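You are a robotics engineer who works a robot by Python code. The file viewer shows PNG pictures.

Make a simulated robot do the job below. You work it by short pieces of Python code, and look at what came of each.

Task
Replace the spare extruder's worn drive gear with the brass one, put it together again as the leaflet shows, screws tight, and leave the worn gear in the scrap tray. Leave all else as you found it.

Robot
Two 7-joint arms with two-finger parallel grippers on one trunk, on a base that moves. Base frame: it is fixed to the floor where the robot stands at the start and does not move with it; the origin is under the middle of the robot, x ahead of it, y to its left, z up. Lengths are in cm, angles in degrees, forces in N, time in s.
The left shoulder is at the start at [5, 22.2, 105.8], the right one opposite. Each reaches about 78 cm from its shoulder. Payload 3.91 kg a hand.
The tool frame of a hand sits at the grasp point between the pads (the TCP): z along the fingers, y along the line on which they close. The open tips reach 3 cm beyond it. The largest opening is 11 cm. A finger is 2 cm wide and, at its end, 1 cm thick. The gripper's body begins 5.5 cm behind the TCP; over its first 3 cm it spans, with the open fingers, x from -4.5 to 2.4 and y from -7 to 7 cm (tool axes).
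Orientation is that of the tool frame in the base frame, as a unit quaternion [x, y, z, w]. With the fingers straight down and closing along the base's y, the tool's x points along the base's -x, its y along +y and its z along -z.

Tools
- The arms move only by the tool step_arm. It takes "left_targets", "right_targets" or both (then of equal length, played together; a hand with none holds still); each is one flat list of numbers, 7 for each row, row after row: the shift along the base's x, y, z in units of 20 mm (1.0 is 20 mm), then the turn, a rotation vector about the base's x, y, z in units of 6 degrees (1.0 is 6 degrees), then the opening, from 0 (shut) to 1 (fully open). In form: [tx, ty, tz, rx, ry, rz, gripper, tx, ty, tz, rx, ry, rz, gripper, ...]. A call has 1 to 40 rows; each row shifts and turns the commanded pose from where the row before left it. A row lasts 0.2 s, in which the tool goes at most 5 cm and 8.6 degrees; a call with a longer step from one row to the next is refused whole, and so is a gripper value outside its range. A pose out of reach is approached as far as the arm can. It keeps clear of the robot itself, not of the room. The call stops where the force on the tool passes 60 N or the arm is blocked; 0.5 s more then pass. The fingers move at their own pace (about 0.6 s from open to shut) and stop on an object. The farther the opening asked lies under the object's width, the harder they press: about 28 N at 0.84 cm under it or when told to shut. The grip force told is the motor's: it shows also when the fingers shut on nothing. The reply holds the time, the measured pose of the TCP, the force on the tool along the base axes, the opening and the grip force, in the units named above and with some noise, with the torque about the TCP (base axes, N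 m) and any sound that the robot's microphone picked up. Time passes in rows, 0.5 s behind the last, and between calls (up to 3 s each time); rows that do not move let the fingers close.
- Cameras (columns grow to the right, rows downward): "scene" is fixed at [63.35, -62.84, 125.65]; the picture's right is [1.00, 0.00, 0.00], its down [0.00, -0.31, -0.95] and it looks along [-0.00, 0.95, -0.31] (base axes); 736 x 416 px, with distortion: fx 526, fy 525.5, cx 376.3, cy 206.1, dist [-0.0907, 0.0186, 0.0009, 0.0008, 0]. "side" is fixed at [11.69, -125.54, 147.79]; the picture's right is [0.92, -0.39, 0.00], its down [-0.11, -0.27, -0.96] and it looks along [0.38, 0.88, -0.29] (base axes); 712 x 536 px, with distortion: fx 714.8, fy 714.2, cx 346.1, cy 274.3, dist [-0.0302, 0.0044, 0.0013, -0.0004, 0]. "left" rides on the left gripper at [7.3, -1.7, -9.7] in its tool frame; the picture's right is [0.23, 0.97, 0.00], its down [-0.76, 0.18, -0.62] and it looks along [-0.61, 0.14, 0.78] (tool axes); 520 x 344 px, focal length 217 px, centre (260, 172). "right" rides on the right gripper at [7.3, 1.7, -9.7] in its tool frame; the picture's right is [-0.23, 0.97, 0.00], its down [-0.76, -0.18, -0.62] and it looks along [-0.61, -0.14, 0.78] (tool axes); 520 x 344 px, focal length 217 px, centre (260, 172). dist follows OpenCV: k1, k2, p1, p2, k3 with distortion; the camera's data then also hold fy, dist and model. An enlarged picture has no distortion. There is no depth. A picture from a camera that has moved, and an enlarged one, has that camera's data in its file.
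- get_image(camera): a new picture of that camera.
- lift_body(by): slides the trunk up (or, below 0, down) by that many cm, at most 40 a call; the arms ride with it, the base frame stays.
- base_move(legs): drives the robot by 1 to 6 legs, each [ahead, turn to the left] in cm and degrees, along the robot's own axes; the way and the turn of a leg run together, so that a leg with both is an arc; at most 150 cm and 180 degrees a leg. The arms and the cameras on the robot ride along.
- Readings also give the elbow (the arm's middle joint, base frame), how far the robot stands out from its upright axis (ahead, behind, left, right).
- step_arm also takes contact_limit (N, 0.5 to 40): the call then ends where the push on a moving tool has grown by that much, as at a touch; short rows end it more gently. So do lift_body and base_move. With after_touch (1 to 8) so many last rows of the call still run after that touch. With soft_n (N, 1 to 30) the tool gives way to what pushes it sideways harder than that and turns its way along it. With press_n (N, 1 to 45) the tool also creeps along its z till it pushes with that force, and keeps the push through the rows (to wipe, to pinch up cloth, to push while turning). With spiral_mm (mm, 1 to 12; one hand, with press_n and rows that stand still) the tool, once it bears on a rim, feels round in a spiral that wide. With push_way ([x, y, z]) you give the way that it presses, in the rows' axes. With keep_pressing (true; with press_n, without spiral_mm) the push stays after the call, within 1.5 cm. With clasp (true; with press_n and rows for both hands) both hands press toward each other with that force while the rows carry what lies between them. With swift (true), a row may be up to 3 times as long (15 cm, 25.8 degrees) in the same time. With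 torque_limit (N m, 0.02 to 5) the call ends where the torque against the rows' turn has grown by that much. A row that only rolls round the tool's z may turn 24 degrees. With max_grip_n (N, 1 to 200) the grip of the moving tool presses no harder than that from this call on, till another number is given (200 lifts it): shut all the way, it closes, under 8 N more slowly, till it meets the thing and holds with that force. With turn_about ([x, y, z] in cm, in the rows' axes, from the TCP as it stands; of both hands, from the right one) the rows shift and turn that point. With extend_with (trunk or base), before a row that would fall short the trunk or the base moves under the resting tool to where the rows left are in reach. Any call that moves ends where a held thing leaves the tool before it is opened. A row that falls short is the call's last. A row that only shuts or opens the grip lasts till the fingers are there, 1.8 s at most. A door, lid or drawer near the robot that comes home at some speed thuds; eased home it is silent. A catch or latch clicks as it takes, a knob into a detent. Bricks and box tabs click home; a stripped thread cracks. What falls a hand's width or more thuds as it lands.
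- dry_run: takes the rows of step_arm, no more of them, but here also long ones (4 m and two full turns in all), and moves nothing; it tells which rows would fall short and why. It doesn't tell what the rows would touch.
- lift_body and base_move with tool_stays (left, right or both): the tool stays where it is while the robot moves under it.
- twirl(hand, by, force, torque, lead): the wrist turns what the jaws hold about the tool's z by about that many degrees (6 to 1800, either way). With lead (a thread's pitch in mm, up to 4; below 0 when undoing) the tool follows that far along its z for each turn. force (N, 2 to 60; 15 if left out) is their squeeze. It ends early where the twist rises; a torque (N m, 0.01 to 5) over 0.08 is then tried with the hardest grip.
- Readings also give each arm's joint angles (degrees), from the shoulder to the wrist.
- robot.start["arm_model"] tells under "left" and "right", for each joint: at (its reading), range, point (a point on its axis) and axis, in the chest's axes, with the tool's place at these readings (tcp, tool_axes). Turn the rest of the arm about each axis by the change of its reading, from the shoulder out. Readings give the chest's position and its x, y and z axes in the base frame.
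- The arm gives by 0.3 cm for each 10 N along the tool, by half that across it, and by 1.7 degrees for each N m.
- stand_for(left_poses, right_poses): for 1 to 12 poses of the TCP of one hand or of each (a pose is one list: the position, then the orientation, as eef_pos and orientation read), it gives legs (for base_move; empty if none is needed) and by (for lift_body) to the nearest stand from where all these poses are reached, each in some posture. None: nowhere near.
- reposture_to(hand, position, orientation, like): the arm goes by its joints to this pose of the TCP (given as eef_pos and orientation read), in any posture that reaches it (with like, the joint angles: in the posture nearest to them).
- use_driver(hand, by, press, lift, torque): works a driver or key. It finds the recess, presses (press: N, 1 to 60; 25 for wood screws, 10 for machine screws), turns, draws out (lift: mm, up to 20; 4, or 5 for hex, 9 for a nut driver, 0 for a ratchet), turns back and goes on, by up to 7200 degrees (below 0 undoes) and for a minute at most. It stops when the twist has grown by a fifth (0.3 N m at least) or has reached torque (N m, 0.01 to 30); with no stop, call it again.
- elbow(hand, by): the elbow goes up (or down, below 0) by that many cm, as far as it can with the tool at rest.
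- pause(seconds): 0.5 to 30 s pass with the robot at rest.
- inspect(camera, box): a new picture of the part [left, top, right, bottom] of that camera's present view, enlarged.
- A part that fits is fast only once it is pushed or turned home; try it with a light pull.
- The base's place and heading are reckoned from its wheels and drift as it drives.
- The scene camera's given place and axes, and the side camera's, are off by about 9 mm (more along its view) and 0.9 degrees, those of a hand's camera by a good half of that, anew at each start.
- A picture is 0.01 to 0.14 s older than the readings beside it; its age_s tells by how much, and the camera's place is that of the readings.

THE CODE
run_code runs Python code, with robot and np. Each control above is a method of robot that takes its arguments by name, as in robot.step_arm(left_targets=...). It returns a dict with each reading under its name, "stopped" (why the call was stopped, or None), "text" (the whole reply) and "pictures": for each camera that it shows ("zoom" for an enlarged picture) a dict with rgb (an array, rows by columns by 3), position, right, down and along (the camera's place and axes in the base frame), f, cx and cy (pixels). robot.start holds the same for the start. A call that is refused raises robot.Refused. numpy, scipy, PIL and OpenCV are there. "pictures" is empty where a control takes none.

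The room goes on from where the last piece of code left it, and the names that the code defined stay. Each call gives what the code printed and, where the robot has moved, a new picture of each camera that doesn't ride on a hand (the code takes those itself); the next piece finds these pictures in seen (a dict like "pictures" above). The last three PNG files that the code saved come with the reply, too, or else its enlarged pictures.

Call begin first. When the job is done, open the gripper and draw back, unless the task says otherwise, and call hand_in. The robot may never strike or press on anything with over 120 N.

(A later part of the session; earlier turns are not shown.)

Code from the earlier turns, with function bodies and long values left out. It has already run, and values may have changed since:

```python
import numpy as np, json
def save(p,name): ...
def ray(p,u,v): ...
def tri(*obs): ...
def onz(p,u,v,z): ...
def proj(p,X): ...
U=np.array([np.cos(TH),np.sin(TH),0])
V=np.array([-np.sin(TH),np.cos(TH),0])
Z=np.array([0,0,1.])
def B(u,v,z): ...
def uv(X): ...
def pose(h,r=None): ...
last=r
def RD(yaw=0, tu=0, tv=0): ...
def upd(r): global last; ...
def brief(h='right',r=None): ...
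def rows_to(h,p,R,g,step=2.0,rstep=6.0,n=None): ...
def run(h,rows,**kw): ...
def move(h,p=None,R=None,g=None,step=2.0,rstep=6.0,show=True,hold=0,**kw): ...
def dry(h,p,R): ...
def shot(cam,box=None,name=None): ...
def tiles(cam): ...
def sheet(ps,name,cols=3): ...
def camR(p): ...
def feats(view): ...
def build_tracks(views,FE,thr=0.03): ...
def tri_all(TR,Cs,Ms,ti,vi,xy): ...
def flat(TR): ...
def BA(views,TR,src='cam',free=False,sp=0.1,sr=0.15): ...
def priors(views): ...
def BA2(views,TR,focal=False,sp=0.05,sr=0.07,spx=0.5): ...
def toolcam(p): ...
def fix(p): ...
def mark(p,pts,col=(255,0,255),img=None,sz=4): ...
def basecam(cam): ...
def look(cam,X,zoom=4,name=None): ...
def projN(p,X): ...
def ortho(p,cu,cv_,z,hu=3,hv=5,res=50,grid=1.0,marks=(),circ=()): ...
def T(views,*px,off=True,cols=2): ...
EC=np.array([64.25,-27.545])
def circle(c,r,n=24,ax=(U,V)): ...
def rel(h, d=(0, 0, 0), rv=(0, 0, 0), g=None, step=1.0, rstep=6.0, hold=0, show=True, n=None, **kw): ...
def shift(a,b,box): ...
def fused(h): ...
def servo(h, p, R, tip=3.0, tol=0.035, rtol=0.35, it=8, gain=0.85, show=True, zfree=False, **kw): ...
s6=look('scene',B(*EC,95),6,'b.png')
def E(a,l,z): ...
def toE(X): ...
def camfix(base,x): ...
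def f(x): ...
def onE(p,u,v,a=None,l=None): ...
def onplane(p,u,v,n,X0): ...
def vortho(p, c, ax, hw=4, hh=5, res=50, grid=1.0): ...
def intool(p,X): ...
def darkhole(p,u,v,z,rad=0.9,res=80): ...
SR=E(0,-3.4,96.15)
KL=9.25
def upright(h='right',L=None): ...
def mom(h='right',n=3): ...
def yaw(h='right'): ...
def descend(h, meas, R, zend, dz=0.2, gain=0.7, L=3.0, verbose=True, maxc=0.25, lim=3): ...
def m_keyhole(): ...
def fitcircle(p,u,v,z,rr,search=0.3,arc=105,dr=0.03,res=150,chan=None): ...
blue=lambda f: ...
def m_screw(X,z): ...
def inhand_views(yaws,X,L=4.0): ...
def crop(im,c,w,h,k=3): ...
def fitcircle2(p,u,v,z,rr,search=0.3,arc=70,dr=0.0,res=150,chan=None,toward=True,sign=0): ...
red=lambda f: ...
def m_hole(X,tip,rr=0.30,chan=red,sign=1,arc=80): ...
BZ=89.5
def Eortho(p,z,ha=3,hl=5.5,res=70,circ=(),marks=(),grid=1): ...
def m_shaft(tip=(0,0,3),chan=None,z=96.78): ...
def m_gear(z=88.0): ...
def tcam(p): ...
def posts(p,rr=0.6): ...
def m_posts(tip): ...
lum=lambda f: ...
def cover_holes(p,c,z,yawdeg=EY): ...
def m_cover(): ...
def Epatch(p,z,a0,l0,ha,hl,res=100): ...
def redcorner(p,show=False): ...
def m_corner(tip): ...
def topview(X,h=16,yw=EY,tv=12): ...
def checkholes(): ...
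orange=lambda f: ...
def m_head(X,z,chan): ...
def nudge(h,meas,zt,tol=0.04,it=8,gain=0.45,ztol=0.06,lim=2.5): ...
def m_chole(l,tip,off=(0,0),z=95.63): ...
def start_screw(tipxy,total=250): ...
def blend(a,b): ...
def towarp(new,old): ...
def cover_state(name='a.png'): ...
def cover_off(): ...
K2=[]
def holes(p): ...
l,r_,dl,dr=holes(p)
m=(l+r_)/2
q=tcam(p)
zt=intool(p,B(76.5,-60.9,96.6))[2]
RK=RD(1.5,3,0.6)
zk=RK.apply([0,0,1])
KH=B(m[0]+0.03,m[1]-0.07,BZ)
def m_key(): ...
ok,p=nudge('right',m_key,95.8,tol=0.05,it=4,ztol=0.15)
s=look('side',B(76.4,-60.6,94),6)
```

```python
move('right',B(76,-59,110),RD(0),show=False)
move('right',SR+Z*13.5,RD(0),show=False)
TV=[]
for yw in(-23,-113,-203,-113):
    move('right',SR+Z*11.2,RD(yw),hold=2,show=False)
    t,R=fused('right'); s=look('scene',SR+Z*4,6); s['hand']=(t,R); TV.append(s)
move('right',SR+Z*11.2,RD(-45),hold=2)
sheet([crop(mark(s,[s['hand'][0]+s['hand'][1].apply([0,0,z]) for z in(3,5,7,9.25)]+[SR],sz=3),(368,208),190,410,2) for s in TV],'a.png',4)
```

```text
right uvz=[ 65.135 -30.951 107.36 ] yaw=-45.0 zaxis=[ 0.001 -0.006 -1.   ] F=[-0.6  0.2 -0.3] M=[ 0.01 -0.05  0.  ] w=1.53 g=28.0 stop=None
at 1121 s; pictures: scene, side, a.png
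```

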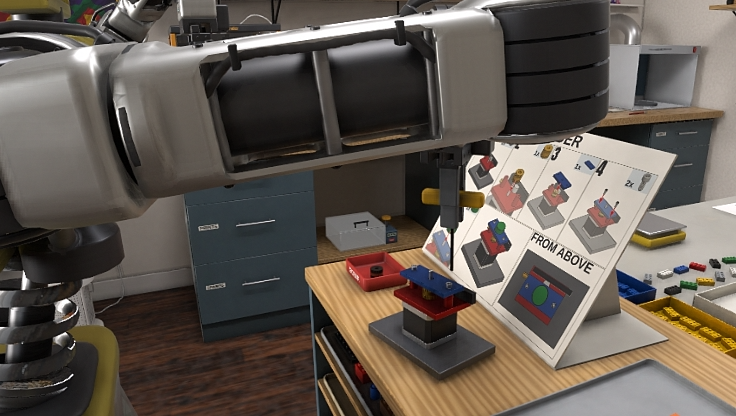

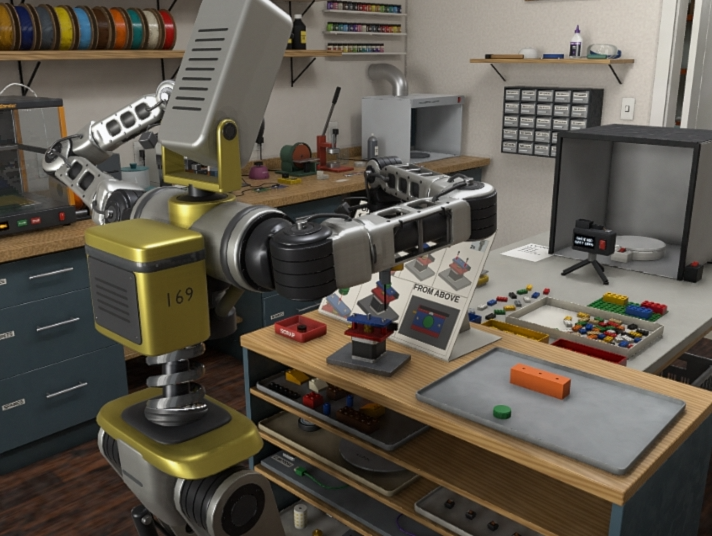

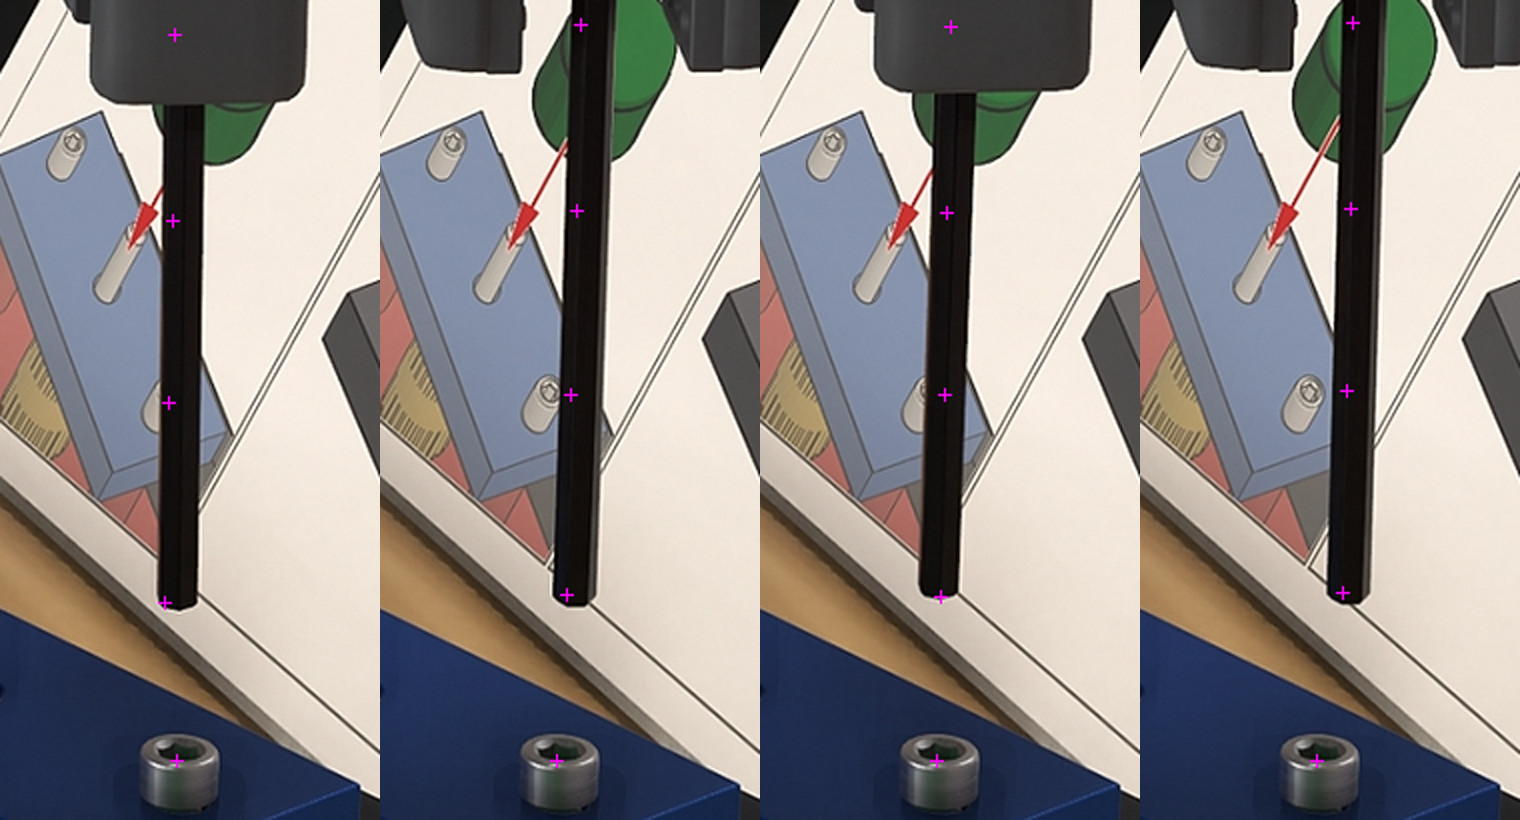

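```python
KT=np.array([-0.08,0.02,KL])
def set_key(X,yw=-45,h=0.6):
    R=RD(yw); servo('right',X+Z*(KL+h)-R.apply([KT[0],KT[1],0]),R,tip=KL,tol=0.06,it=6,gain=0.55)
set_key(SR)
S0=look('scene',B(*EC,92),3); s0=look('scene',SR+Z*1,6)
t0=last['time_s']
r=upd(robot.use_driver(hand='right',by=720,press=10,lift=5)); brief(); print(last['time_s']-t0)
s1=look('scene',SR+Z*1,6); S1=look('scene',B(*EC,92),3)
print(shift(S0,S1,(190,240,330,330)),shift(S0,S1,(450,300,570,400)),cover_off())
sheet([s0,s1],'a.png',2)
```

```text
servo 6 it: err uvz [ 0.07  -0.055 -0.17 ] ang 0.30
right uvz=[ 64.918 -30.718 106.09 ] yaw=-44.8 zaxis=[ 0.  0. -1.] F=[ 0.4  0.3 -0.5] M=[ 0.01 -0.01 -0.02] w=1.53 g=28.0 stop=None 
right uvz=[ 65.139 -30.735 105.05 ] yaw=-99.2 zaxis=[ 0.007  0.013 -1.   ] F=[-0.3  0.4 -0.5] M=[ 0.   -0.02  0.01] w=1.53 g=27.5 stop=the twist has grown ['turned: 502.0', 'stopped: the twist has grown']
48.0
[ 0.007 -0.021  0.994] [0.013 0.035 0.989] (array([ 0.048, -0.035,  0.   ]), array([[1.674, 0.278],
       [2.769, 1.042]]))
at 1173 s; pictures: scene, side, a.png
```

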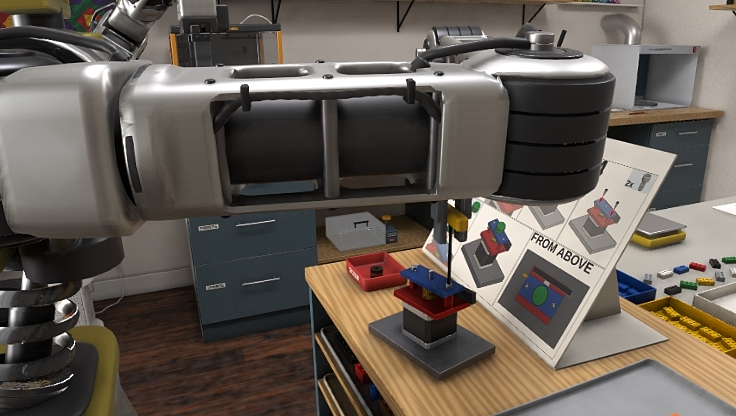

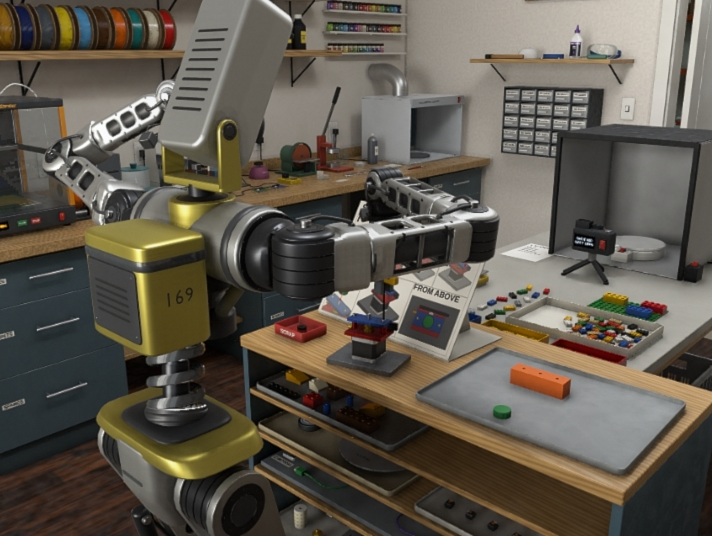

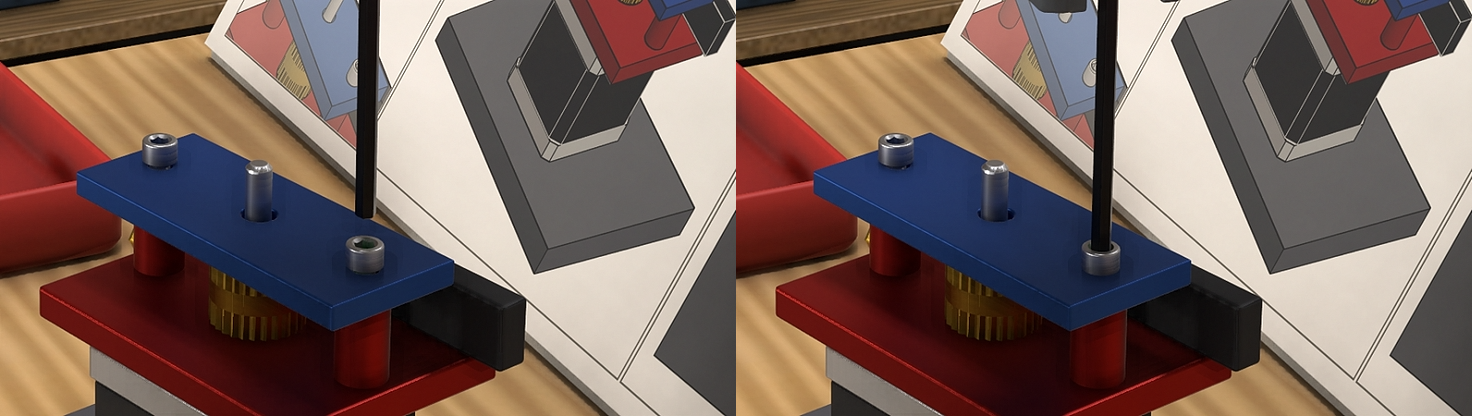

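```python
def probe(limit=0.45,n=16,st=1.5):
    tot=0
    for i in range(n):
        t,R=pose('right'); ab=R.apply(KT)
        run('right',[[0,0,0,0,0,-st/6,0.0]]+[[0]*6+[0.0]]*2,turn_about=[float(a) for a in ab]); tot+=st
        txt=[l for l in last['text'].split('\n') if 'heard' in l]
        m_=mom(n=2); print(tot,round(yaw(),1),uv(m_).round(2),uv(last['right_mean force']).round(1),last['right_eef_pos'][2],last['right_width'],last['right_grip_force'],txt)
        if m_[2]>limit or txt: break
    return tot
tot=probe()
S1=look('scene',B(*EC,92),3)
print(shift(S0,S1,(190,240,330,330)),shift(S0,S1,(450,300,570,400)))
s1=look('scene',SR+Z*1,6,'a.png')
```

```text
1.5 -100.7 [0.06 0.08 0.04] [-1.5  0.3  2.4] 105.05 1.53 27.8 []
3.0 -102.1 [0.04 0.1  0.13] [-0.6  0.7  2.3] 105.05 1.53 28.1 []
4.5 -103.2 [0.05 0.12 0.14] [-1.7  1.  -0.3] 105.05 1.53 28.6 []
6.0 -105.1 [-0.02  0.01  0.14] [0.3 0.3 2.8] 105.05 1.53 27.5 []
7.5 -106.8 [-0.03  0.02  0.17] [ 0.4  0.2 -0.3] 105.05 1.53 27.7 []
9.0 -108.2 [-0.    0.1   0.18] [0.4 0.  0.2] 105.05 1.53 27.8 []
10.5 -109.5 [-0.11  0.13  0.15] [-2.5 -1.2  0.3] 105.13 1.53 28.2 []
12.0 -111.5 [-0.08  0.06  0.16] [ 0.6 -0.6  0.4] 105.13 1.53 28.4 []
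13.5 -113.2 [-0.08  0.09  0.15] [ 0.4 -1.2  0.3] 104.89 1.53 27.9 []
15.0 -114.5 [-0.17  0.02  0.16] [-0.7 -1.6  0. ] 104.89 1.53 27.7 []
16.5 -116.1 [-0.07  0.    0.14] [ 0.2 -0.3  2.7] 104.89 1.53 28.0 []
18.0 -117.5 [-0.    0.04  0.14] [ 0.5 -0.3  2.3] 104.89 1.53 28.1 []
19.5 -119.0 [-0.02 -0.01  0.16] [ 0.5 -0.5  2.9] 104.89 1.53 27.7 []
21.0 -120.5 [0.06 0.11 0.11] [-2.   0.3 -0. ] 104.89 1.53 27.2 []
22.5 -122.1 [0.02 0.07 0.16] [-0.8  0.1  2.5] 104.88 1.53 28.2 []
24.0 -123.4 [0.08 0.07 0.24] [-2.2  1.  -0.3] 104.88 1.53 28.1 []
[ 0.036 -0.035  0.987] [0.031 0.066 0.991]
at 1200 s; pictures: scene, side, a.png
```

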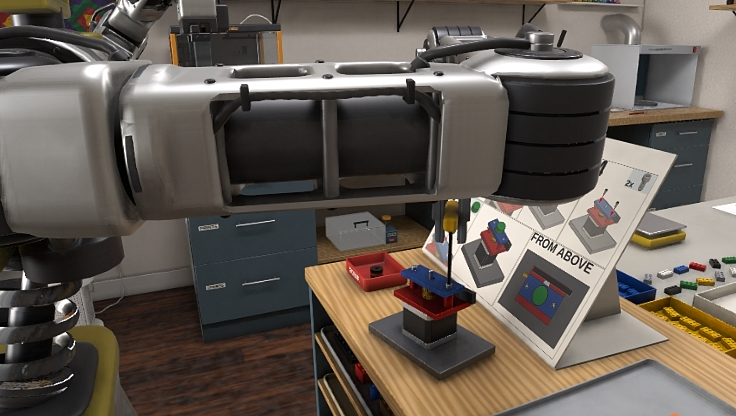

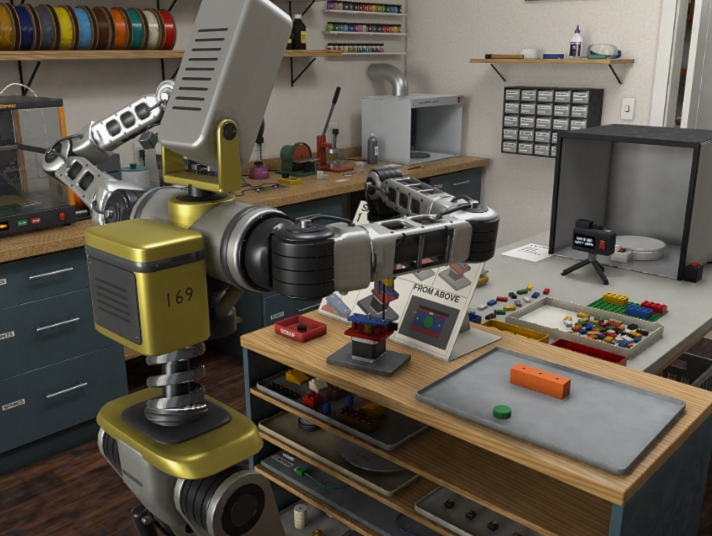

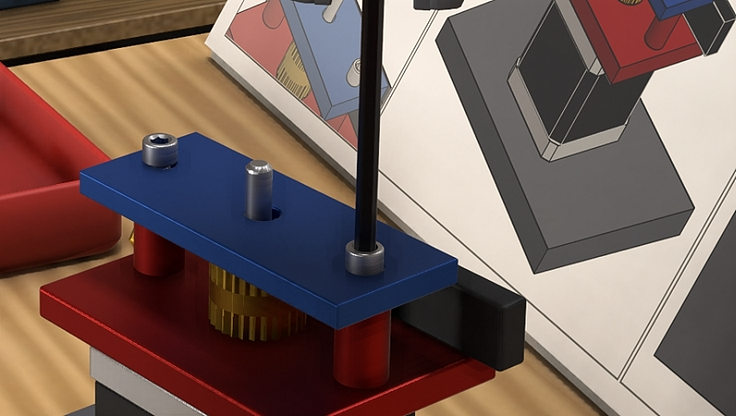

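```python
print(cover_off())
s=towarp(look('scene',B(*EC,95)+np.array([-0.4,0,0.3]),6),s6)
sheet([crop(s6['rgb'],(395,220),420,240,3),crop(s['rgb'],(395,220),420,240,3)],'a.png',1)
save({'rgb':crop(blend(s6,s),(395,220),420,240,3)},'b.png')
```

```text
(array([0.093, 0.032, 0.   ]), array([[ 4.323, -0.285],
       [ 4.267, -0.936]]))
at 1200 s; pictures: a.png, b.png
```

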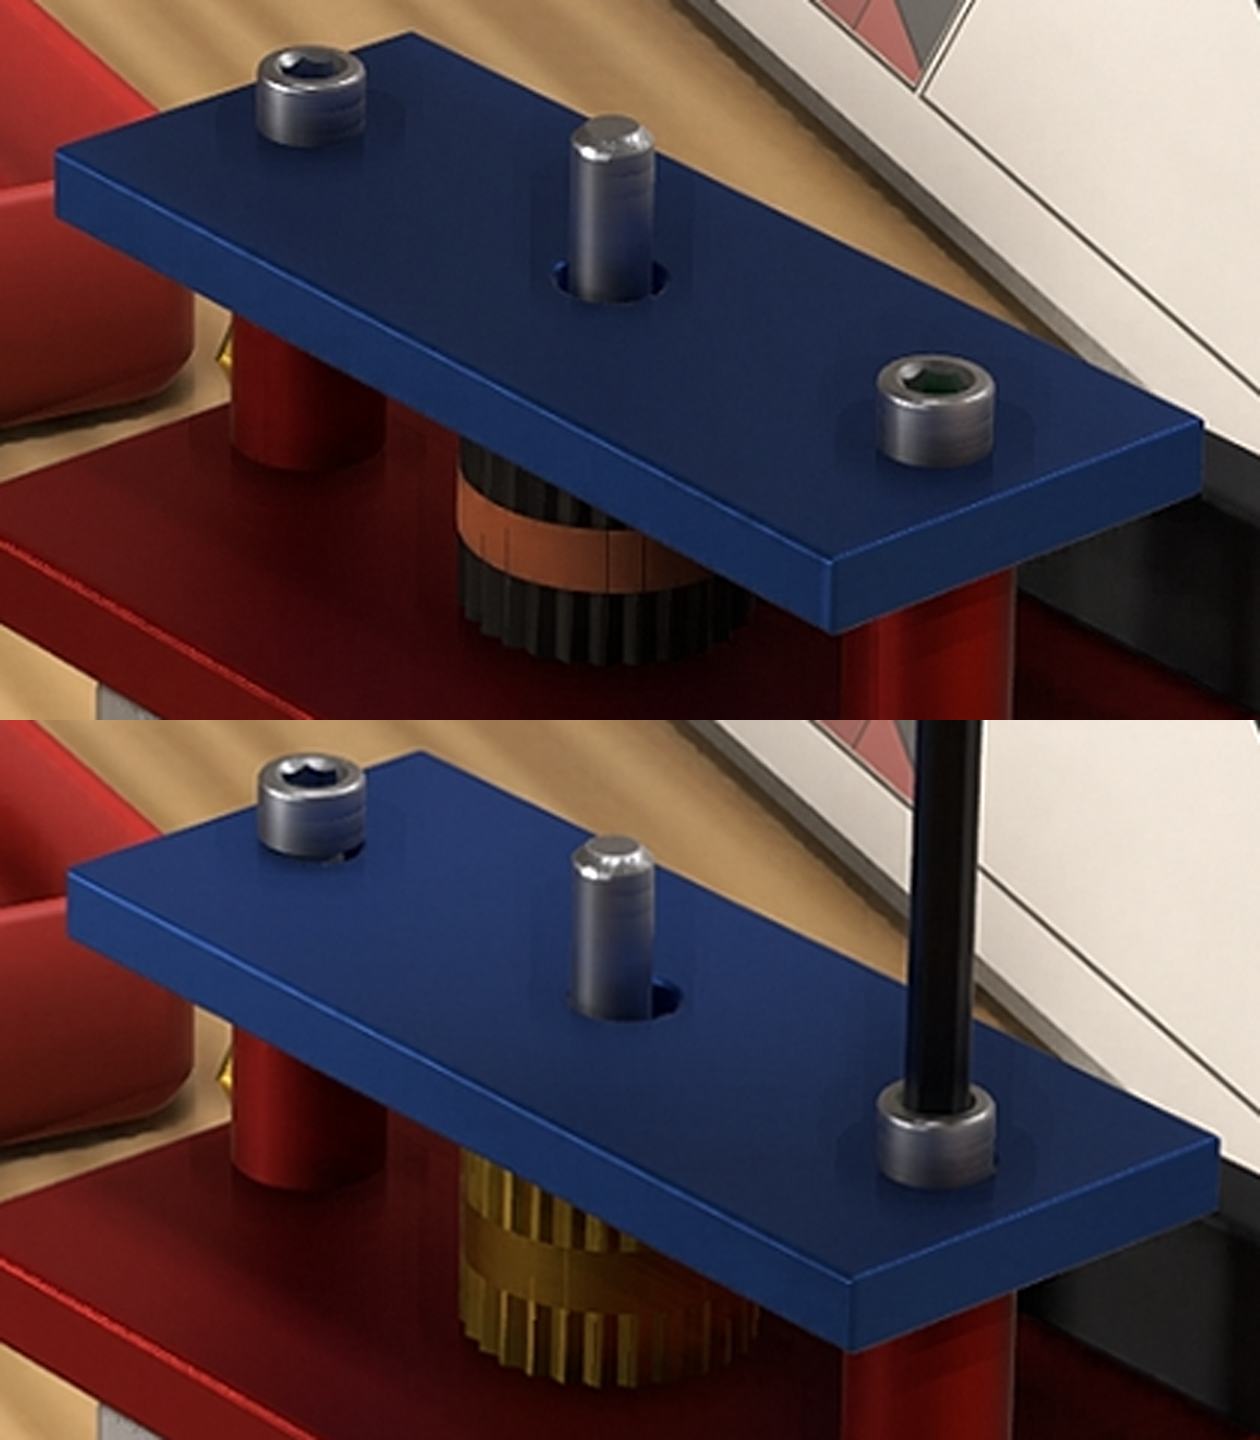

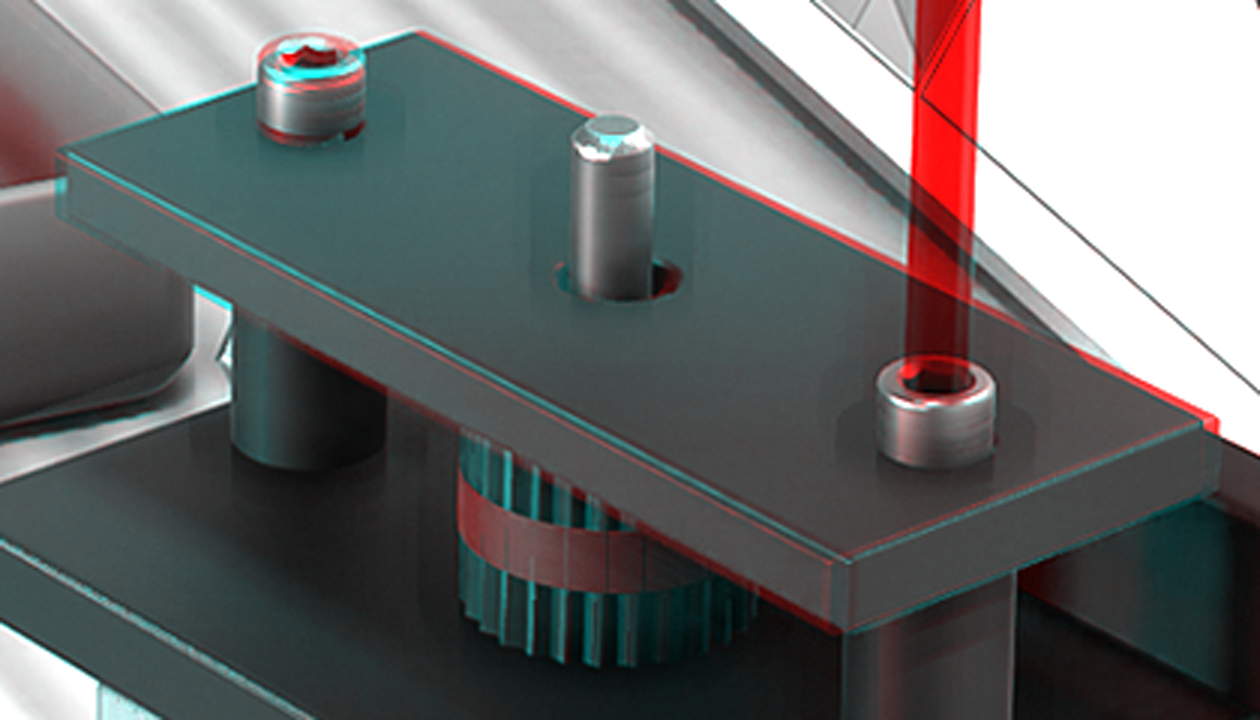

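```python
tot=probe(limit=0.42,n=12)
print(cover_off())
S1=look('scene',B(*EC,92),3)
print(shift(S0,S1,(190,240,330,330)),shift(S0,S1,(450,300,570,400)))
s1=look('scene',SR+Z*1,6,'a.png')
```

```text
1.5 -124.8 [0.02 0.06 0.24] [-1.9  0.3 -0.3] 105.1 1.53 28.4 []
3.0 -126.2 [0.02 0.08 0.24] [-2.   1.  -0.2] 105.1 1.53 27.8 []
4.5 -128.1 [0.03 0.1  0.22] [-2.4  0.8  1.6] 105.09 1.53 27.8 []
6.0 -129.6 [-0.05  0.15  0.17] [-2.7 -0.5  2.1] 105.09 1.53 27.7 []
7.5 -130.7 [0.03 0.04 0.26] [-2.   1.4  1.8] 105.04 1.53 28.5 []
9.0 -132.3 [-0.    0.05  0.27] [-2.2  0.9  2. ] 105.04 1.53 28.5 []
10.5 -133.7 [-0.01  0.12  0.22] [-2.4  1.1  2.7] 105.04 1.53 28.0 []
12.0 -135.4 [0.01 0.03 0.22] [0.3 0.7 0.3] 105.04 1.53 28.6 []
13.5 -136.8 [-0.1   0.17  0.18] [-2.5 -0.7 -0.2] 104.93 1.53 28.0 []
15.0 -138.5 [-0.09  0.14  0.2 ] [-1.5 -2.1 -0.3] 104.93 1.53 28.3 []
16.5 -139.9 [0.07 0.07 0.19] [-2.  -0.3  2.7] 104.93 1.53 27.4 []
18.0 -141.4 [-0.07  0.05  0.22] [-1.1 -1.7  3. ] 104.93 1.53 27.9 []
(array([0.112, 0.024, 0.   ]), array([[ 5.121, -0.89 ],
       [ 5.141, -0.012]]))
[ 0.066 -0.059  0.989] [0.041 0.062 0.995]
at 1221 s; pictures: scene, side, a.png
```

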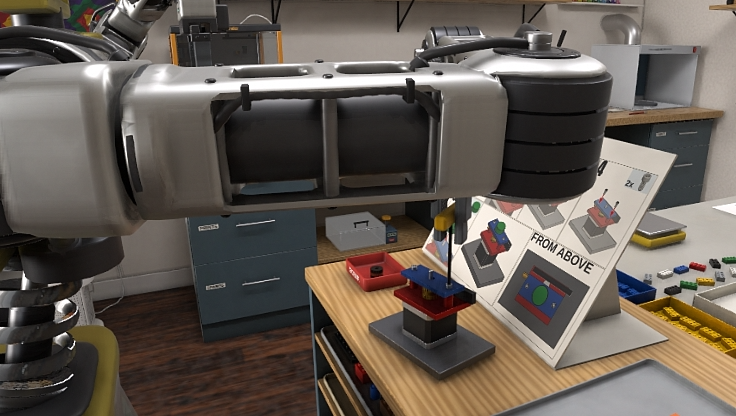

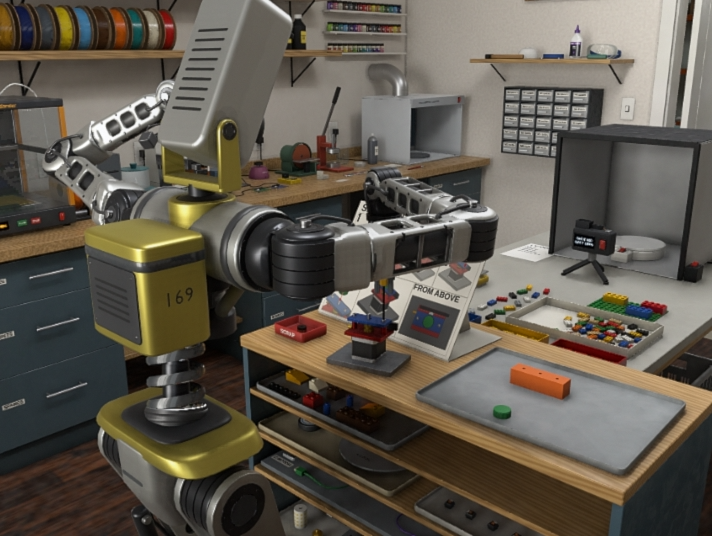

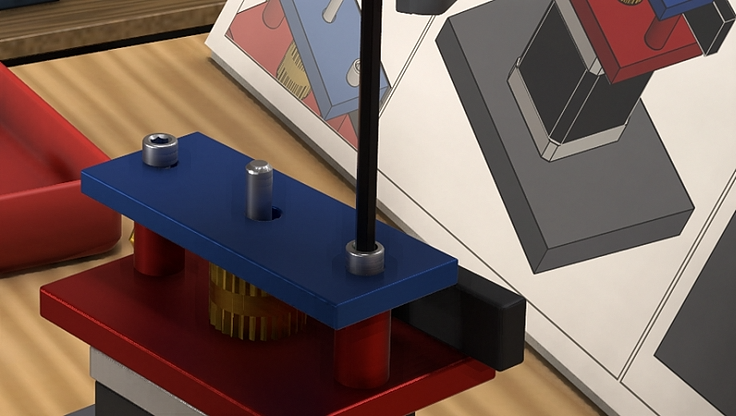

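```python
def stack(n=4):
    ps=[towarp(look('scene',B(*EC,95)+np.array([-0.4,0,0.3]),6),s6) for i in range(n)]
    q=dict(ps[0]); q['rgb']=np.mean([p['rgb'] for p in ps],0).astype(np.uint8); return q
def lshift(a,b,box,m=8):
    l,t,r_,b_=box; sub=lambda p:{'rgb':np.asarray(p['rgb'])[t-m:b_+m,l-m:r_+m]}
    return shift(sub(a),sub(b),(m,m,m+r_-l,m+b_-t))
sN=stack()
for n,b in dict(headR_left=(472,214,488,250),headR_right=(510,214,522,244),headL=(266,110,312,146),shaft=(370,134,408,160),red=(160,255,200,305),lever=(630,270,668,330)).items():
    print(n,lshift(s6,sN,b))
sheet([crop(s6['rgb'],(497,236),70,70,10),crop(sN['rgb'],(497,236),70,70,10)],'a.png',2)
```

```text
headR_left [-0.793  0.001  0.876]
headR_right [0.171 0.611 0.96 ]
headL [ 0.401 -4.114  0.85 ]
shaft [ 0.173 -0.231  0.846]
red [ 0.384 -0.294  0.983]
lever [ 0.102 -0.062  0.995]
at 1221 s; pictures: a.png
```

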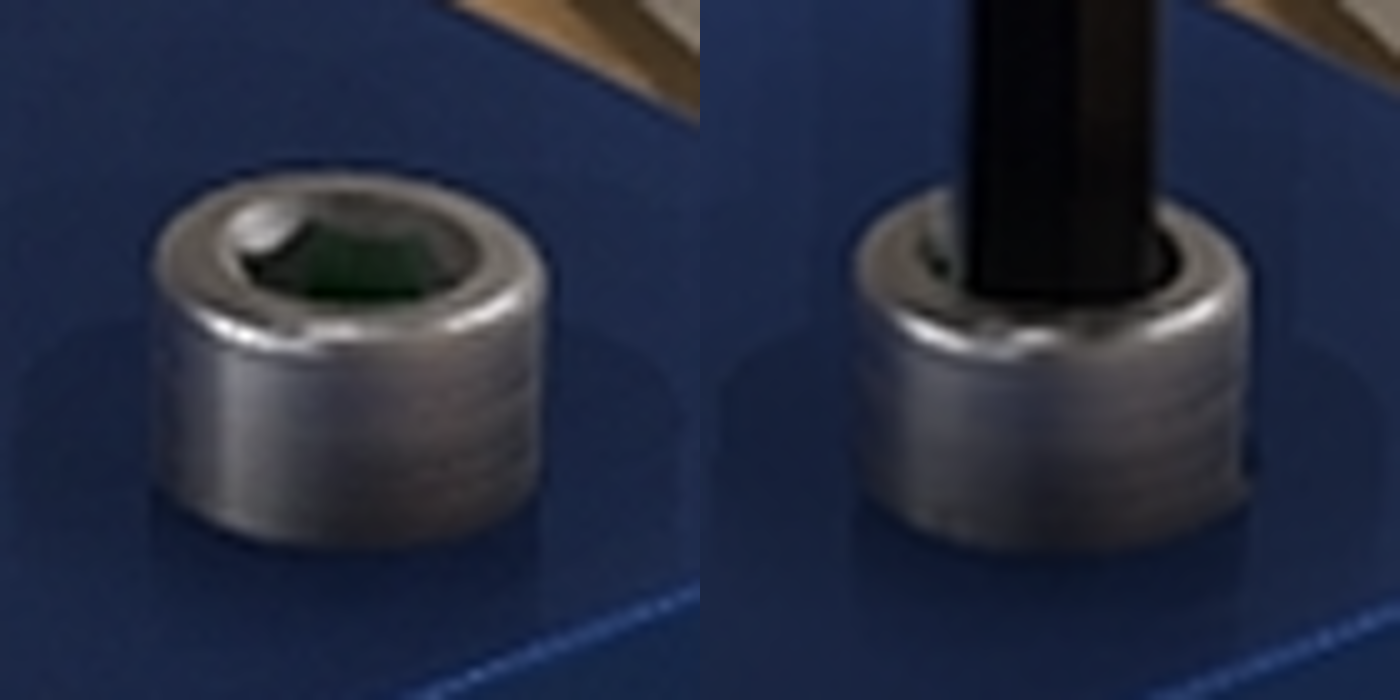

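```python
tot=0
for i in range(24):
    t,R=pose('right'); ab=R.apply(KT)
    run('right',[[0,0,0,0,0,3/6,0.0]]+[[0]*6+[0.0]]*2,turn_about=[float(a) for a in ab]); tot+=3
    m_=np.array(last['right_moment']); d,o=cover_off()
    print(tot,round(yaw(),1),uv(m_).round(2),uv(last['right_mean force']).round(1),last['right_eef_pos'][2],d.round(3),o.round(1).tolist())
    if tot>=30 and np.linalg.norm(d)<0.035: break
s1=look('scene',SR+Z*1,6,'a.png')
```

```text
3 -138.9 [0.   0.13 0.  ] [-1.  -0.1  2.8] 105.06 [0.111 0.023 0.   ] [[5.1, -0.9], [5.1, -0.0]]
6 -135.8 [-0.06  0.03  0.  ] [-0.3 -0.5  3.2] 105.05 [0.11  0.021 0.   ] [[5.0, -0.9], [5.0, 0.1]]
9 -133.0 [-0.01  0.06 -0.04] [-0.2 -0.1  4.1] 105.05 [0.109 0.02  0.   ] [[5.0, -0.8], [5.0, 0.1]]
12 -129.8 [ 0.    0.01 -0.01] [ 0.4 -0.4  1.2] 105.05 [0.108 0.02  0.   ] [[5.0, -0.8], [5.0, 0.1]]
15 -126.2 [0.01 0.01 0.  ] [-0.1 -0.3 -0. ] 105.05 [0.109 0.019 0.   ] [[5.0, -0.8], [5.0, 0.1]]
18 -123.6 [ 0.02  0.05 -0.02] [-0.   0.1 -0. ] 105.05 [0.108 0.018 0.   ] [[5.0, -0.8], [4.9, 0.1]]
21 -120.4 [ 0.03  0.01 -0.01] [-0.1  0.3  0. ] 105.05 [0.107 0.016 0.   ] [[5.0, -0.8], [4.9, 0.2]]
24 -117.5 [ 0.06  0.01 -0.1 ] [-0.1 -0.   0.2] 105.05 [0.106 0.015 0.   ] [[4.9, -0.8], [4.8, 0.2]]
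27 -114.6 [ 0.1  -0.03 -0.2 ] [-0.2 -0.4  0.1] 105.05 [0.102 0.01  0.   ] [[4.9, -0.7], [4.6, 0.4]]
30 -111.7 [ 0.05 -0.04 -0.15] [-0.3 -0.5  2.6] 105.05 [0.099 0.018 0.   ] [[4.7, -0.7], [4.4, 0.0]]
33 -108.4 [ 0.05  0.08 -0.2 ] [-0.9 -0.6  2.9] 105.04 [0.092 0.012 0.   ] [[4.5, -0.6], [4.0, 0.2]]
36 -105.5 [ 0.13  0.05 -0.19] [-1.1  0.2  2.4] 105.04 [0.088 0.015 0.   ] [[4.3, -0.9], [3.8, 0.3]]
39 -102.6 [ 0.1   0.14 -0.18] [-1.   0.   2.8] 105.04 [0.085 0.011 0.   ] [[4.2, -0.8], [3.6, 0.4]]
42 -99.7 [ 0.07  0.1  -0.2 ] [-1.8  0.2  2.6] 105.04 [ 0.094 -0.009  0.   ] [[4.1, -0.7], [4.5, 1.1]]
45 -96.4 [ 0.09  0.03 -0.18] [-1.3 -0.4  2.7] 105.04 [0.091 0.    0.   ] [[4.0, -0.7], [4.4, 0.6]]
48 -93.8 [ 0.08  0.02 -0.16] [-0.5 -0.2  2.7] 105.04 [ 0.087 -0.005  0.   ] [[3.8, -0.6], [4.3, 0.8]]
51 -90.4 [ 0.07  0.1  -0.18] [-2.1  0.7  2.3] 105.04 [ 0.092 -0.011  0.   ] [[4.4, -0.5], [4.1, 0.9]]
54 -87.4 [ 0.16  0.01 -0.19] [-1.2  1.3  0.5] 105.04 [ 0.088 -0.016  0.   ] [[4.2, -0.4], [3.9, 1.0]]
57 -84.4 [ 0.21  0.04 -0.19] [-1.3  1.6 -0.5] 105.04 [ 0.084 -0.02   0.   ] [[4.0, -0.3], [3.7, 1.1]]
60 -81.4 [ 0.15  0.05 -0.17] [-1.5  2.1 -0.3] 105.04 [ 0.081 -0.023  0.   ] [[3.9, -0.2], [3.6, 1.1]]
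63 -78.4 [ 0.16  0.09 -0.13] [-0.8  2.1 -0.3] 105.04 [ 0.077 -0.015  0.   ] [[3.8, -0.2], [3.4, 0.8]]
66 -75.4 [ 0.18  0.09 -0.17] [-0.9  1.7 -0.5] 105.04 [ 0.075 -0.018  0.   ] [[3.7, -0.2], [3.2, 0.8]]
69 -72.3 [ 0.09  0.09 -0.17] [-1.6  1.1 -0.1] 105.04 [ 0.072 -0.022  0.   ] [[3.5, -0.1], [3.1, 0.9]]
72 -69.4 [ 0.13  0.12 -0.16] [-1.1  0.5 -0.2] 105.04 [ 0.068 -0.02   0.   ] [[3.4, -0.3], [2.9, 1.0]]
at 1239 s; pictures: scene, side, a.png
```

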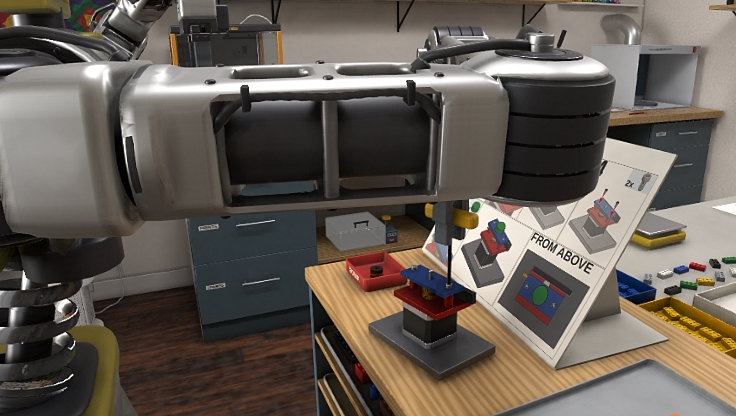

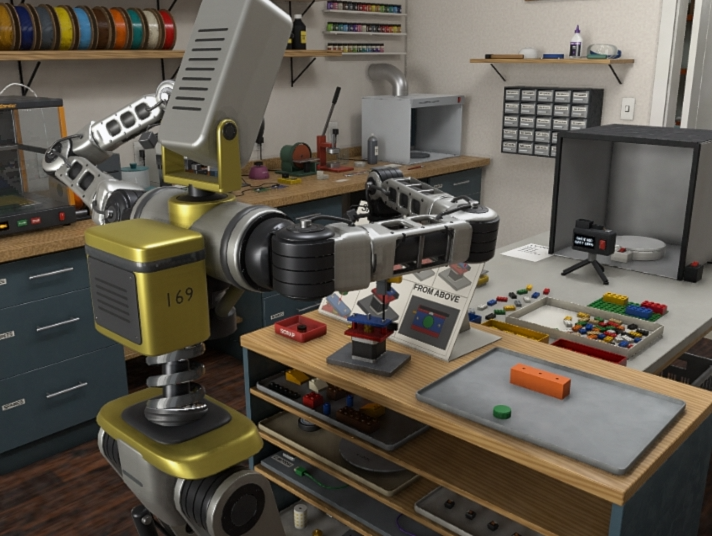

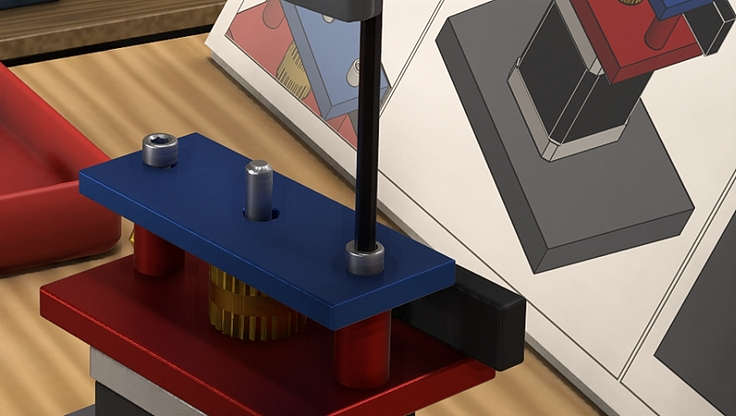

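```python
for i in range(19):
    t,R=pose('right'); ab=R.apply(KT)
    run('right',[[0,0,0,0,0,3/6,0.0]]*2+[[0]*6+[0.0]]*2,turn_about=[float(a) for a in ab]); tot+=6
    m_=np.array(last['right_moment']); m2=mom(n=1); d,o=cover_off()
    print(tot,round(yaw(),1),round(m_[2],2),round(m2[2],2),uv(last['right_mean force']).round(1),last['right_eef_pos'][2],d.round(3),o.round(1).tolist())
    if abs(m_[2]+m2[2])/2<0.03: break
sN=stack(2)
for n,b in dict(headR_left=(472,214,488,250),headR_right=(510,214,522,244),lever=(630,270,668,330)).items(): print(n,lshift(s6,sN,b))
sheet([crop(s6['rgb'],(497,236),70,70,10),crop(sN['rgb'],(497,236),70,70,10)],'a.png',2)
```

```text
78 -63.1 -0.18 -0.13 [-1.3  1.2 -0.7] 105.05 [ 0.062 -0.026  0.   ] [[3.0, -0.2], [2.6, 1.1]]
84 -57.2 -0.12 -0.04 [-0.3  2.4 -0.3] 105.04 [ 0.055 -0.021  0.   ] [[2.8, -0.1], [2.3, 0.9]]
90 -51.4 -0.12 -0.05 [-2.   2.2 -0.2] 105.0 [ 0.052 -0.024  0.   ] [[2.6, 0.0], [2.2, 0.9]]
96 -45.0 -0.12 -0.08 [-2.3  1.5  0. ] 105.0 [ 0.046 -0.024  0.   ] [[2.3, -0.1], [2.0, 1.0]]
102 -39.3 -0.08 -0.06 [-2.5  1.4 -0.5] 105.01 [ 0.042 -0.028  0.   ] [[2.1, -0.0], [1.8, 1.1]]
108 -33.2 -0.15 -0.09 [-2.7  1.3  1.8] 105.01 [ 0.037 -0.021  0.   ] [[1.9, 0.1], [1.5, 0.8]]
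114 -27.1 -0.18 -0.1 [-3.7  0.2  1.8] 105.17 [ 0.032 -0.026  0.   ] [[1.7, 0.1], [1.2, 0.9]]
120 -21.3 -0.11 -0.09 [-2.6  0.3 -0. ] 105.17 [ 0.026 -0.025  0.   ] [[1.4, -0.0], [1.0, 1.0]]
126 -15.2 -0.13 -0.05 [-3.1 -0.1 -1.8] 105.17 [ 0.02 -0.03  0.  ] [[1.2, 0.0], [0.7, 1.1]]
132 -9.4 -0.08 -0.05 [-2.9 -1.  -0.2] 105.17 [ 0.017 -0.022  0.   ] [[1.1, 0.1], [0.4, 0.8]]
138 -3.0 -0.13 0.0 [-2.8 -0.7 -0.1] 105.17 [ 0.013 -0.026  0.   ] [[1.0, 0.1], [0.2, 0.9]]
144 2.8 -0.07 -0.04 [-2.9 -0.8  2. ] 105.17 [ 0.01  -0.028  0.   ] [[0.8, 0.2], [0.1, 0.9]]
150 8.7 -0.12 -0.08 [-3.1 -1.   0.2] 105.17 [ 0.007 -0.031  0.   ] [[0.6, 0.2], [-0.0, 1.0]]
156 14.9 -0.1 -0.05 [-3.4 -1.4  0.5] 105.17 [ 0.003 -0.029  0.   ] [[0.5, 0.0], [-0.2, 1.1]]
162 20.9 -0.1 -0.05 [-2.  -0.6  2.3] 105.17 [-0.003 -0.023  0.   ] [[0.3, 0.1], [-0.6, 0.8]]
168 26.8 -0.04 0.01 [-2.8 -1.4  0.8] 105.1 [-0.006 -0.026  0.   ] [[0.2, 0.1], [-0.8, 0.9]]
headR_left [-0.095 -0.107  0.908]
headR_right [ 0.54  -0.031  0.968]
lever [ 0.203 -0.085  0.992]
at 1261 s; pictures: scene, side, a.png
```

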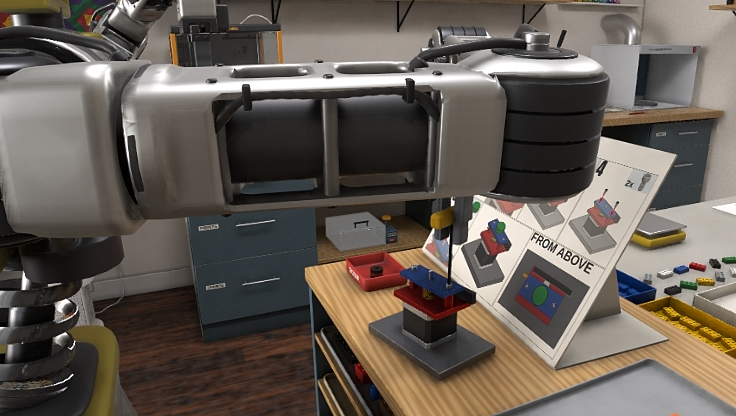

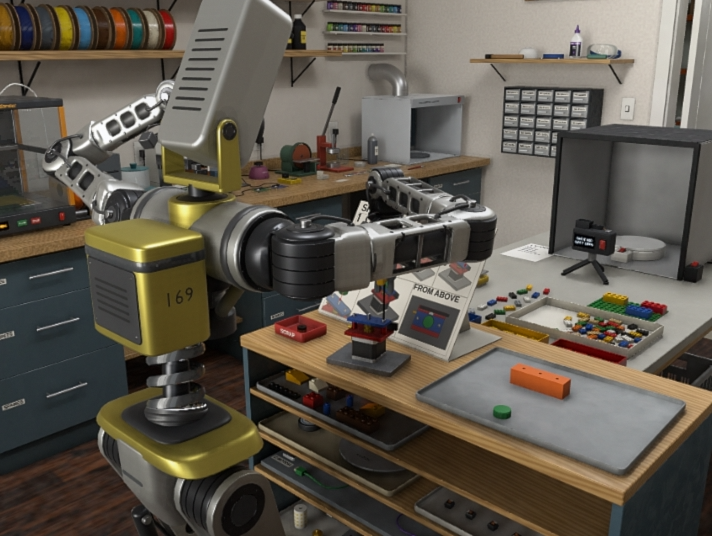

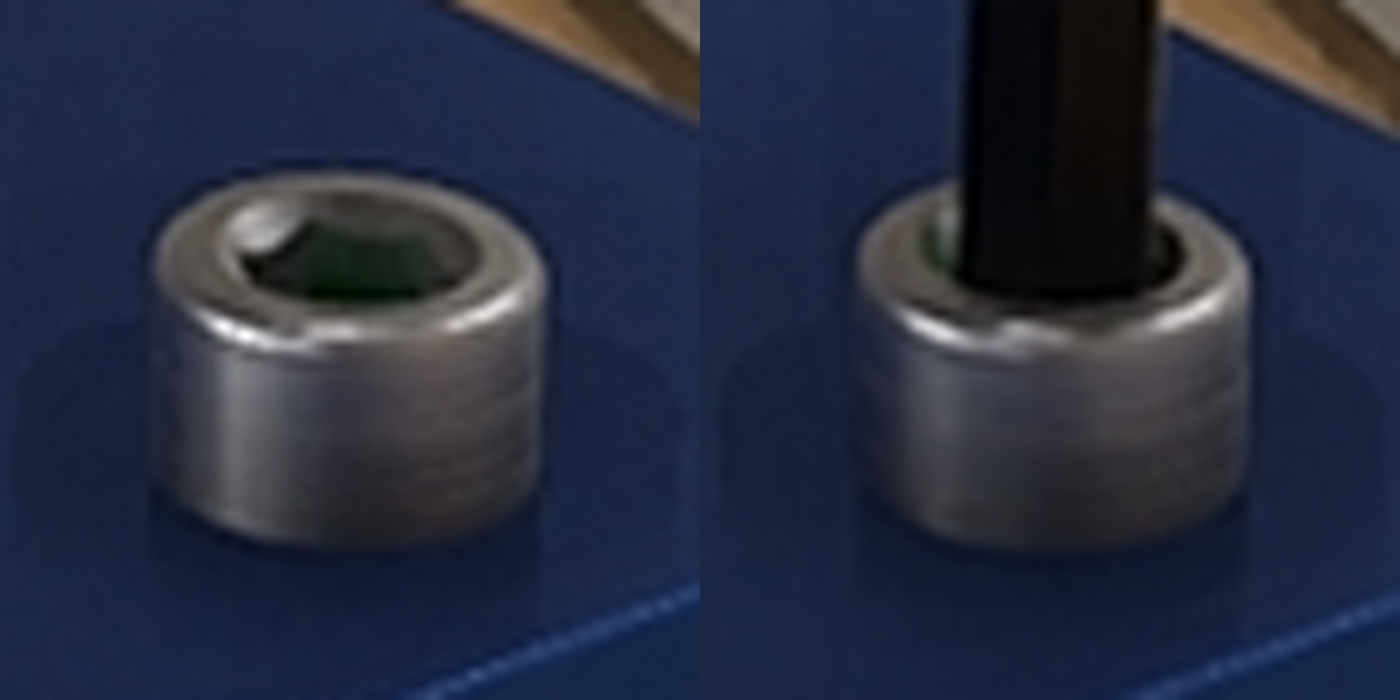

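```python
t,R=pose('right'); zt_=R.apply([0,0,1]); print(uv(zt_))
rv=zt_*10/6
r=run('right',[[0,0,0]+list(rv)+[0.0]]*16,press_n=6,torque_limit=0.5); brief()
y1=yaw()
r=run('right',[[0,0,0]+list(-zt_*4/6)+[0.0]]*2+[[0]*6+[0.0]]*2); brief()
print(cover_off())
sN=stack(2)
for n,b in dict(headR_left=(472,214,488,250),headR_right=(510,214,522,244),lever=(630,270,668,330)).items(): print(n,lshift(s6,sN,b))
sheet([crop(s6['rgb'],(497,236),70,70,10),crop(sN['rgb'],(497,236),70,70,10)],'a.png',2)
```

```text
[-0.024 -0.003 -1.   ]
right uvz=[ 65.149 -30.685 105.12 ] yaw=-132.2 zaxis=[-0.027 -0.016 -0.999] F=[-2.2 -0.9  6.2] M=[-0.   -0.13  0.32] w=1.51 g=28.0 stop=None 
right uvz=[ 65.277 -30.794 105.03 ] yaw=-124.9 zaxis=[-0.033 -0.014 -0.999] F=[-0.2 -0.4  4.4] M=[-0.02 -0.01  0.01] w=1.54 g=27.9 stop=None 
(array([ 0.027, -0.021,  0.   ]), array([[ 1.485, -0.165],
       [ 0.981,  0.952]]))
headR_left [-0.847 -0.105  0.835]
headR_right [0.659 0.379 0.947]
lever [ 0.191 -0.092  0.99 ]
at 1267 s; pictures: scene, side, a.png
```

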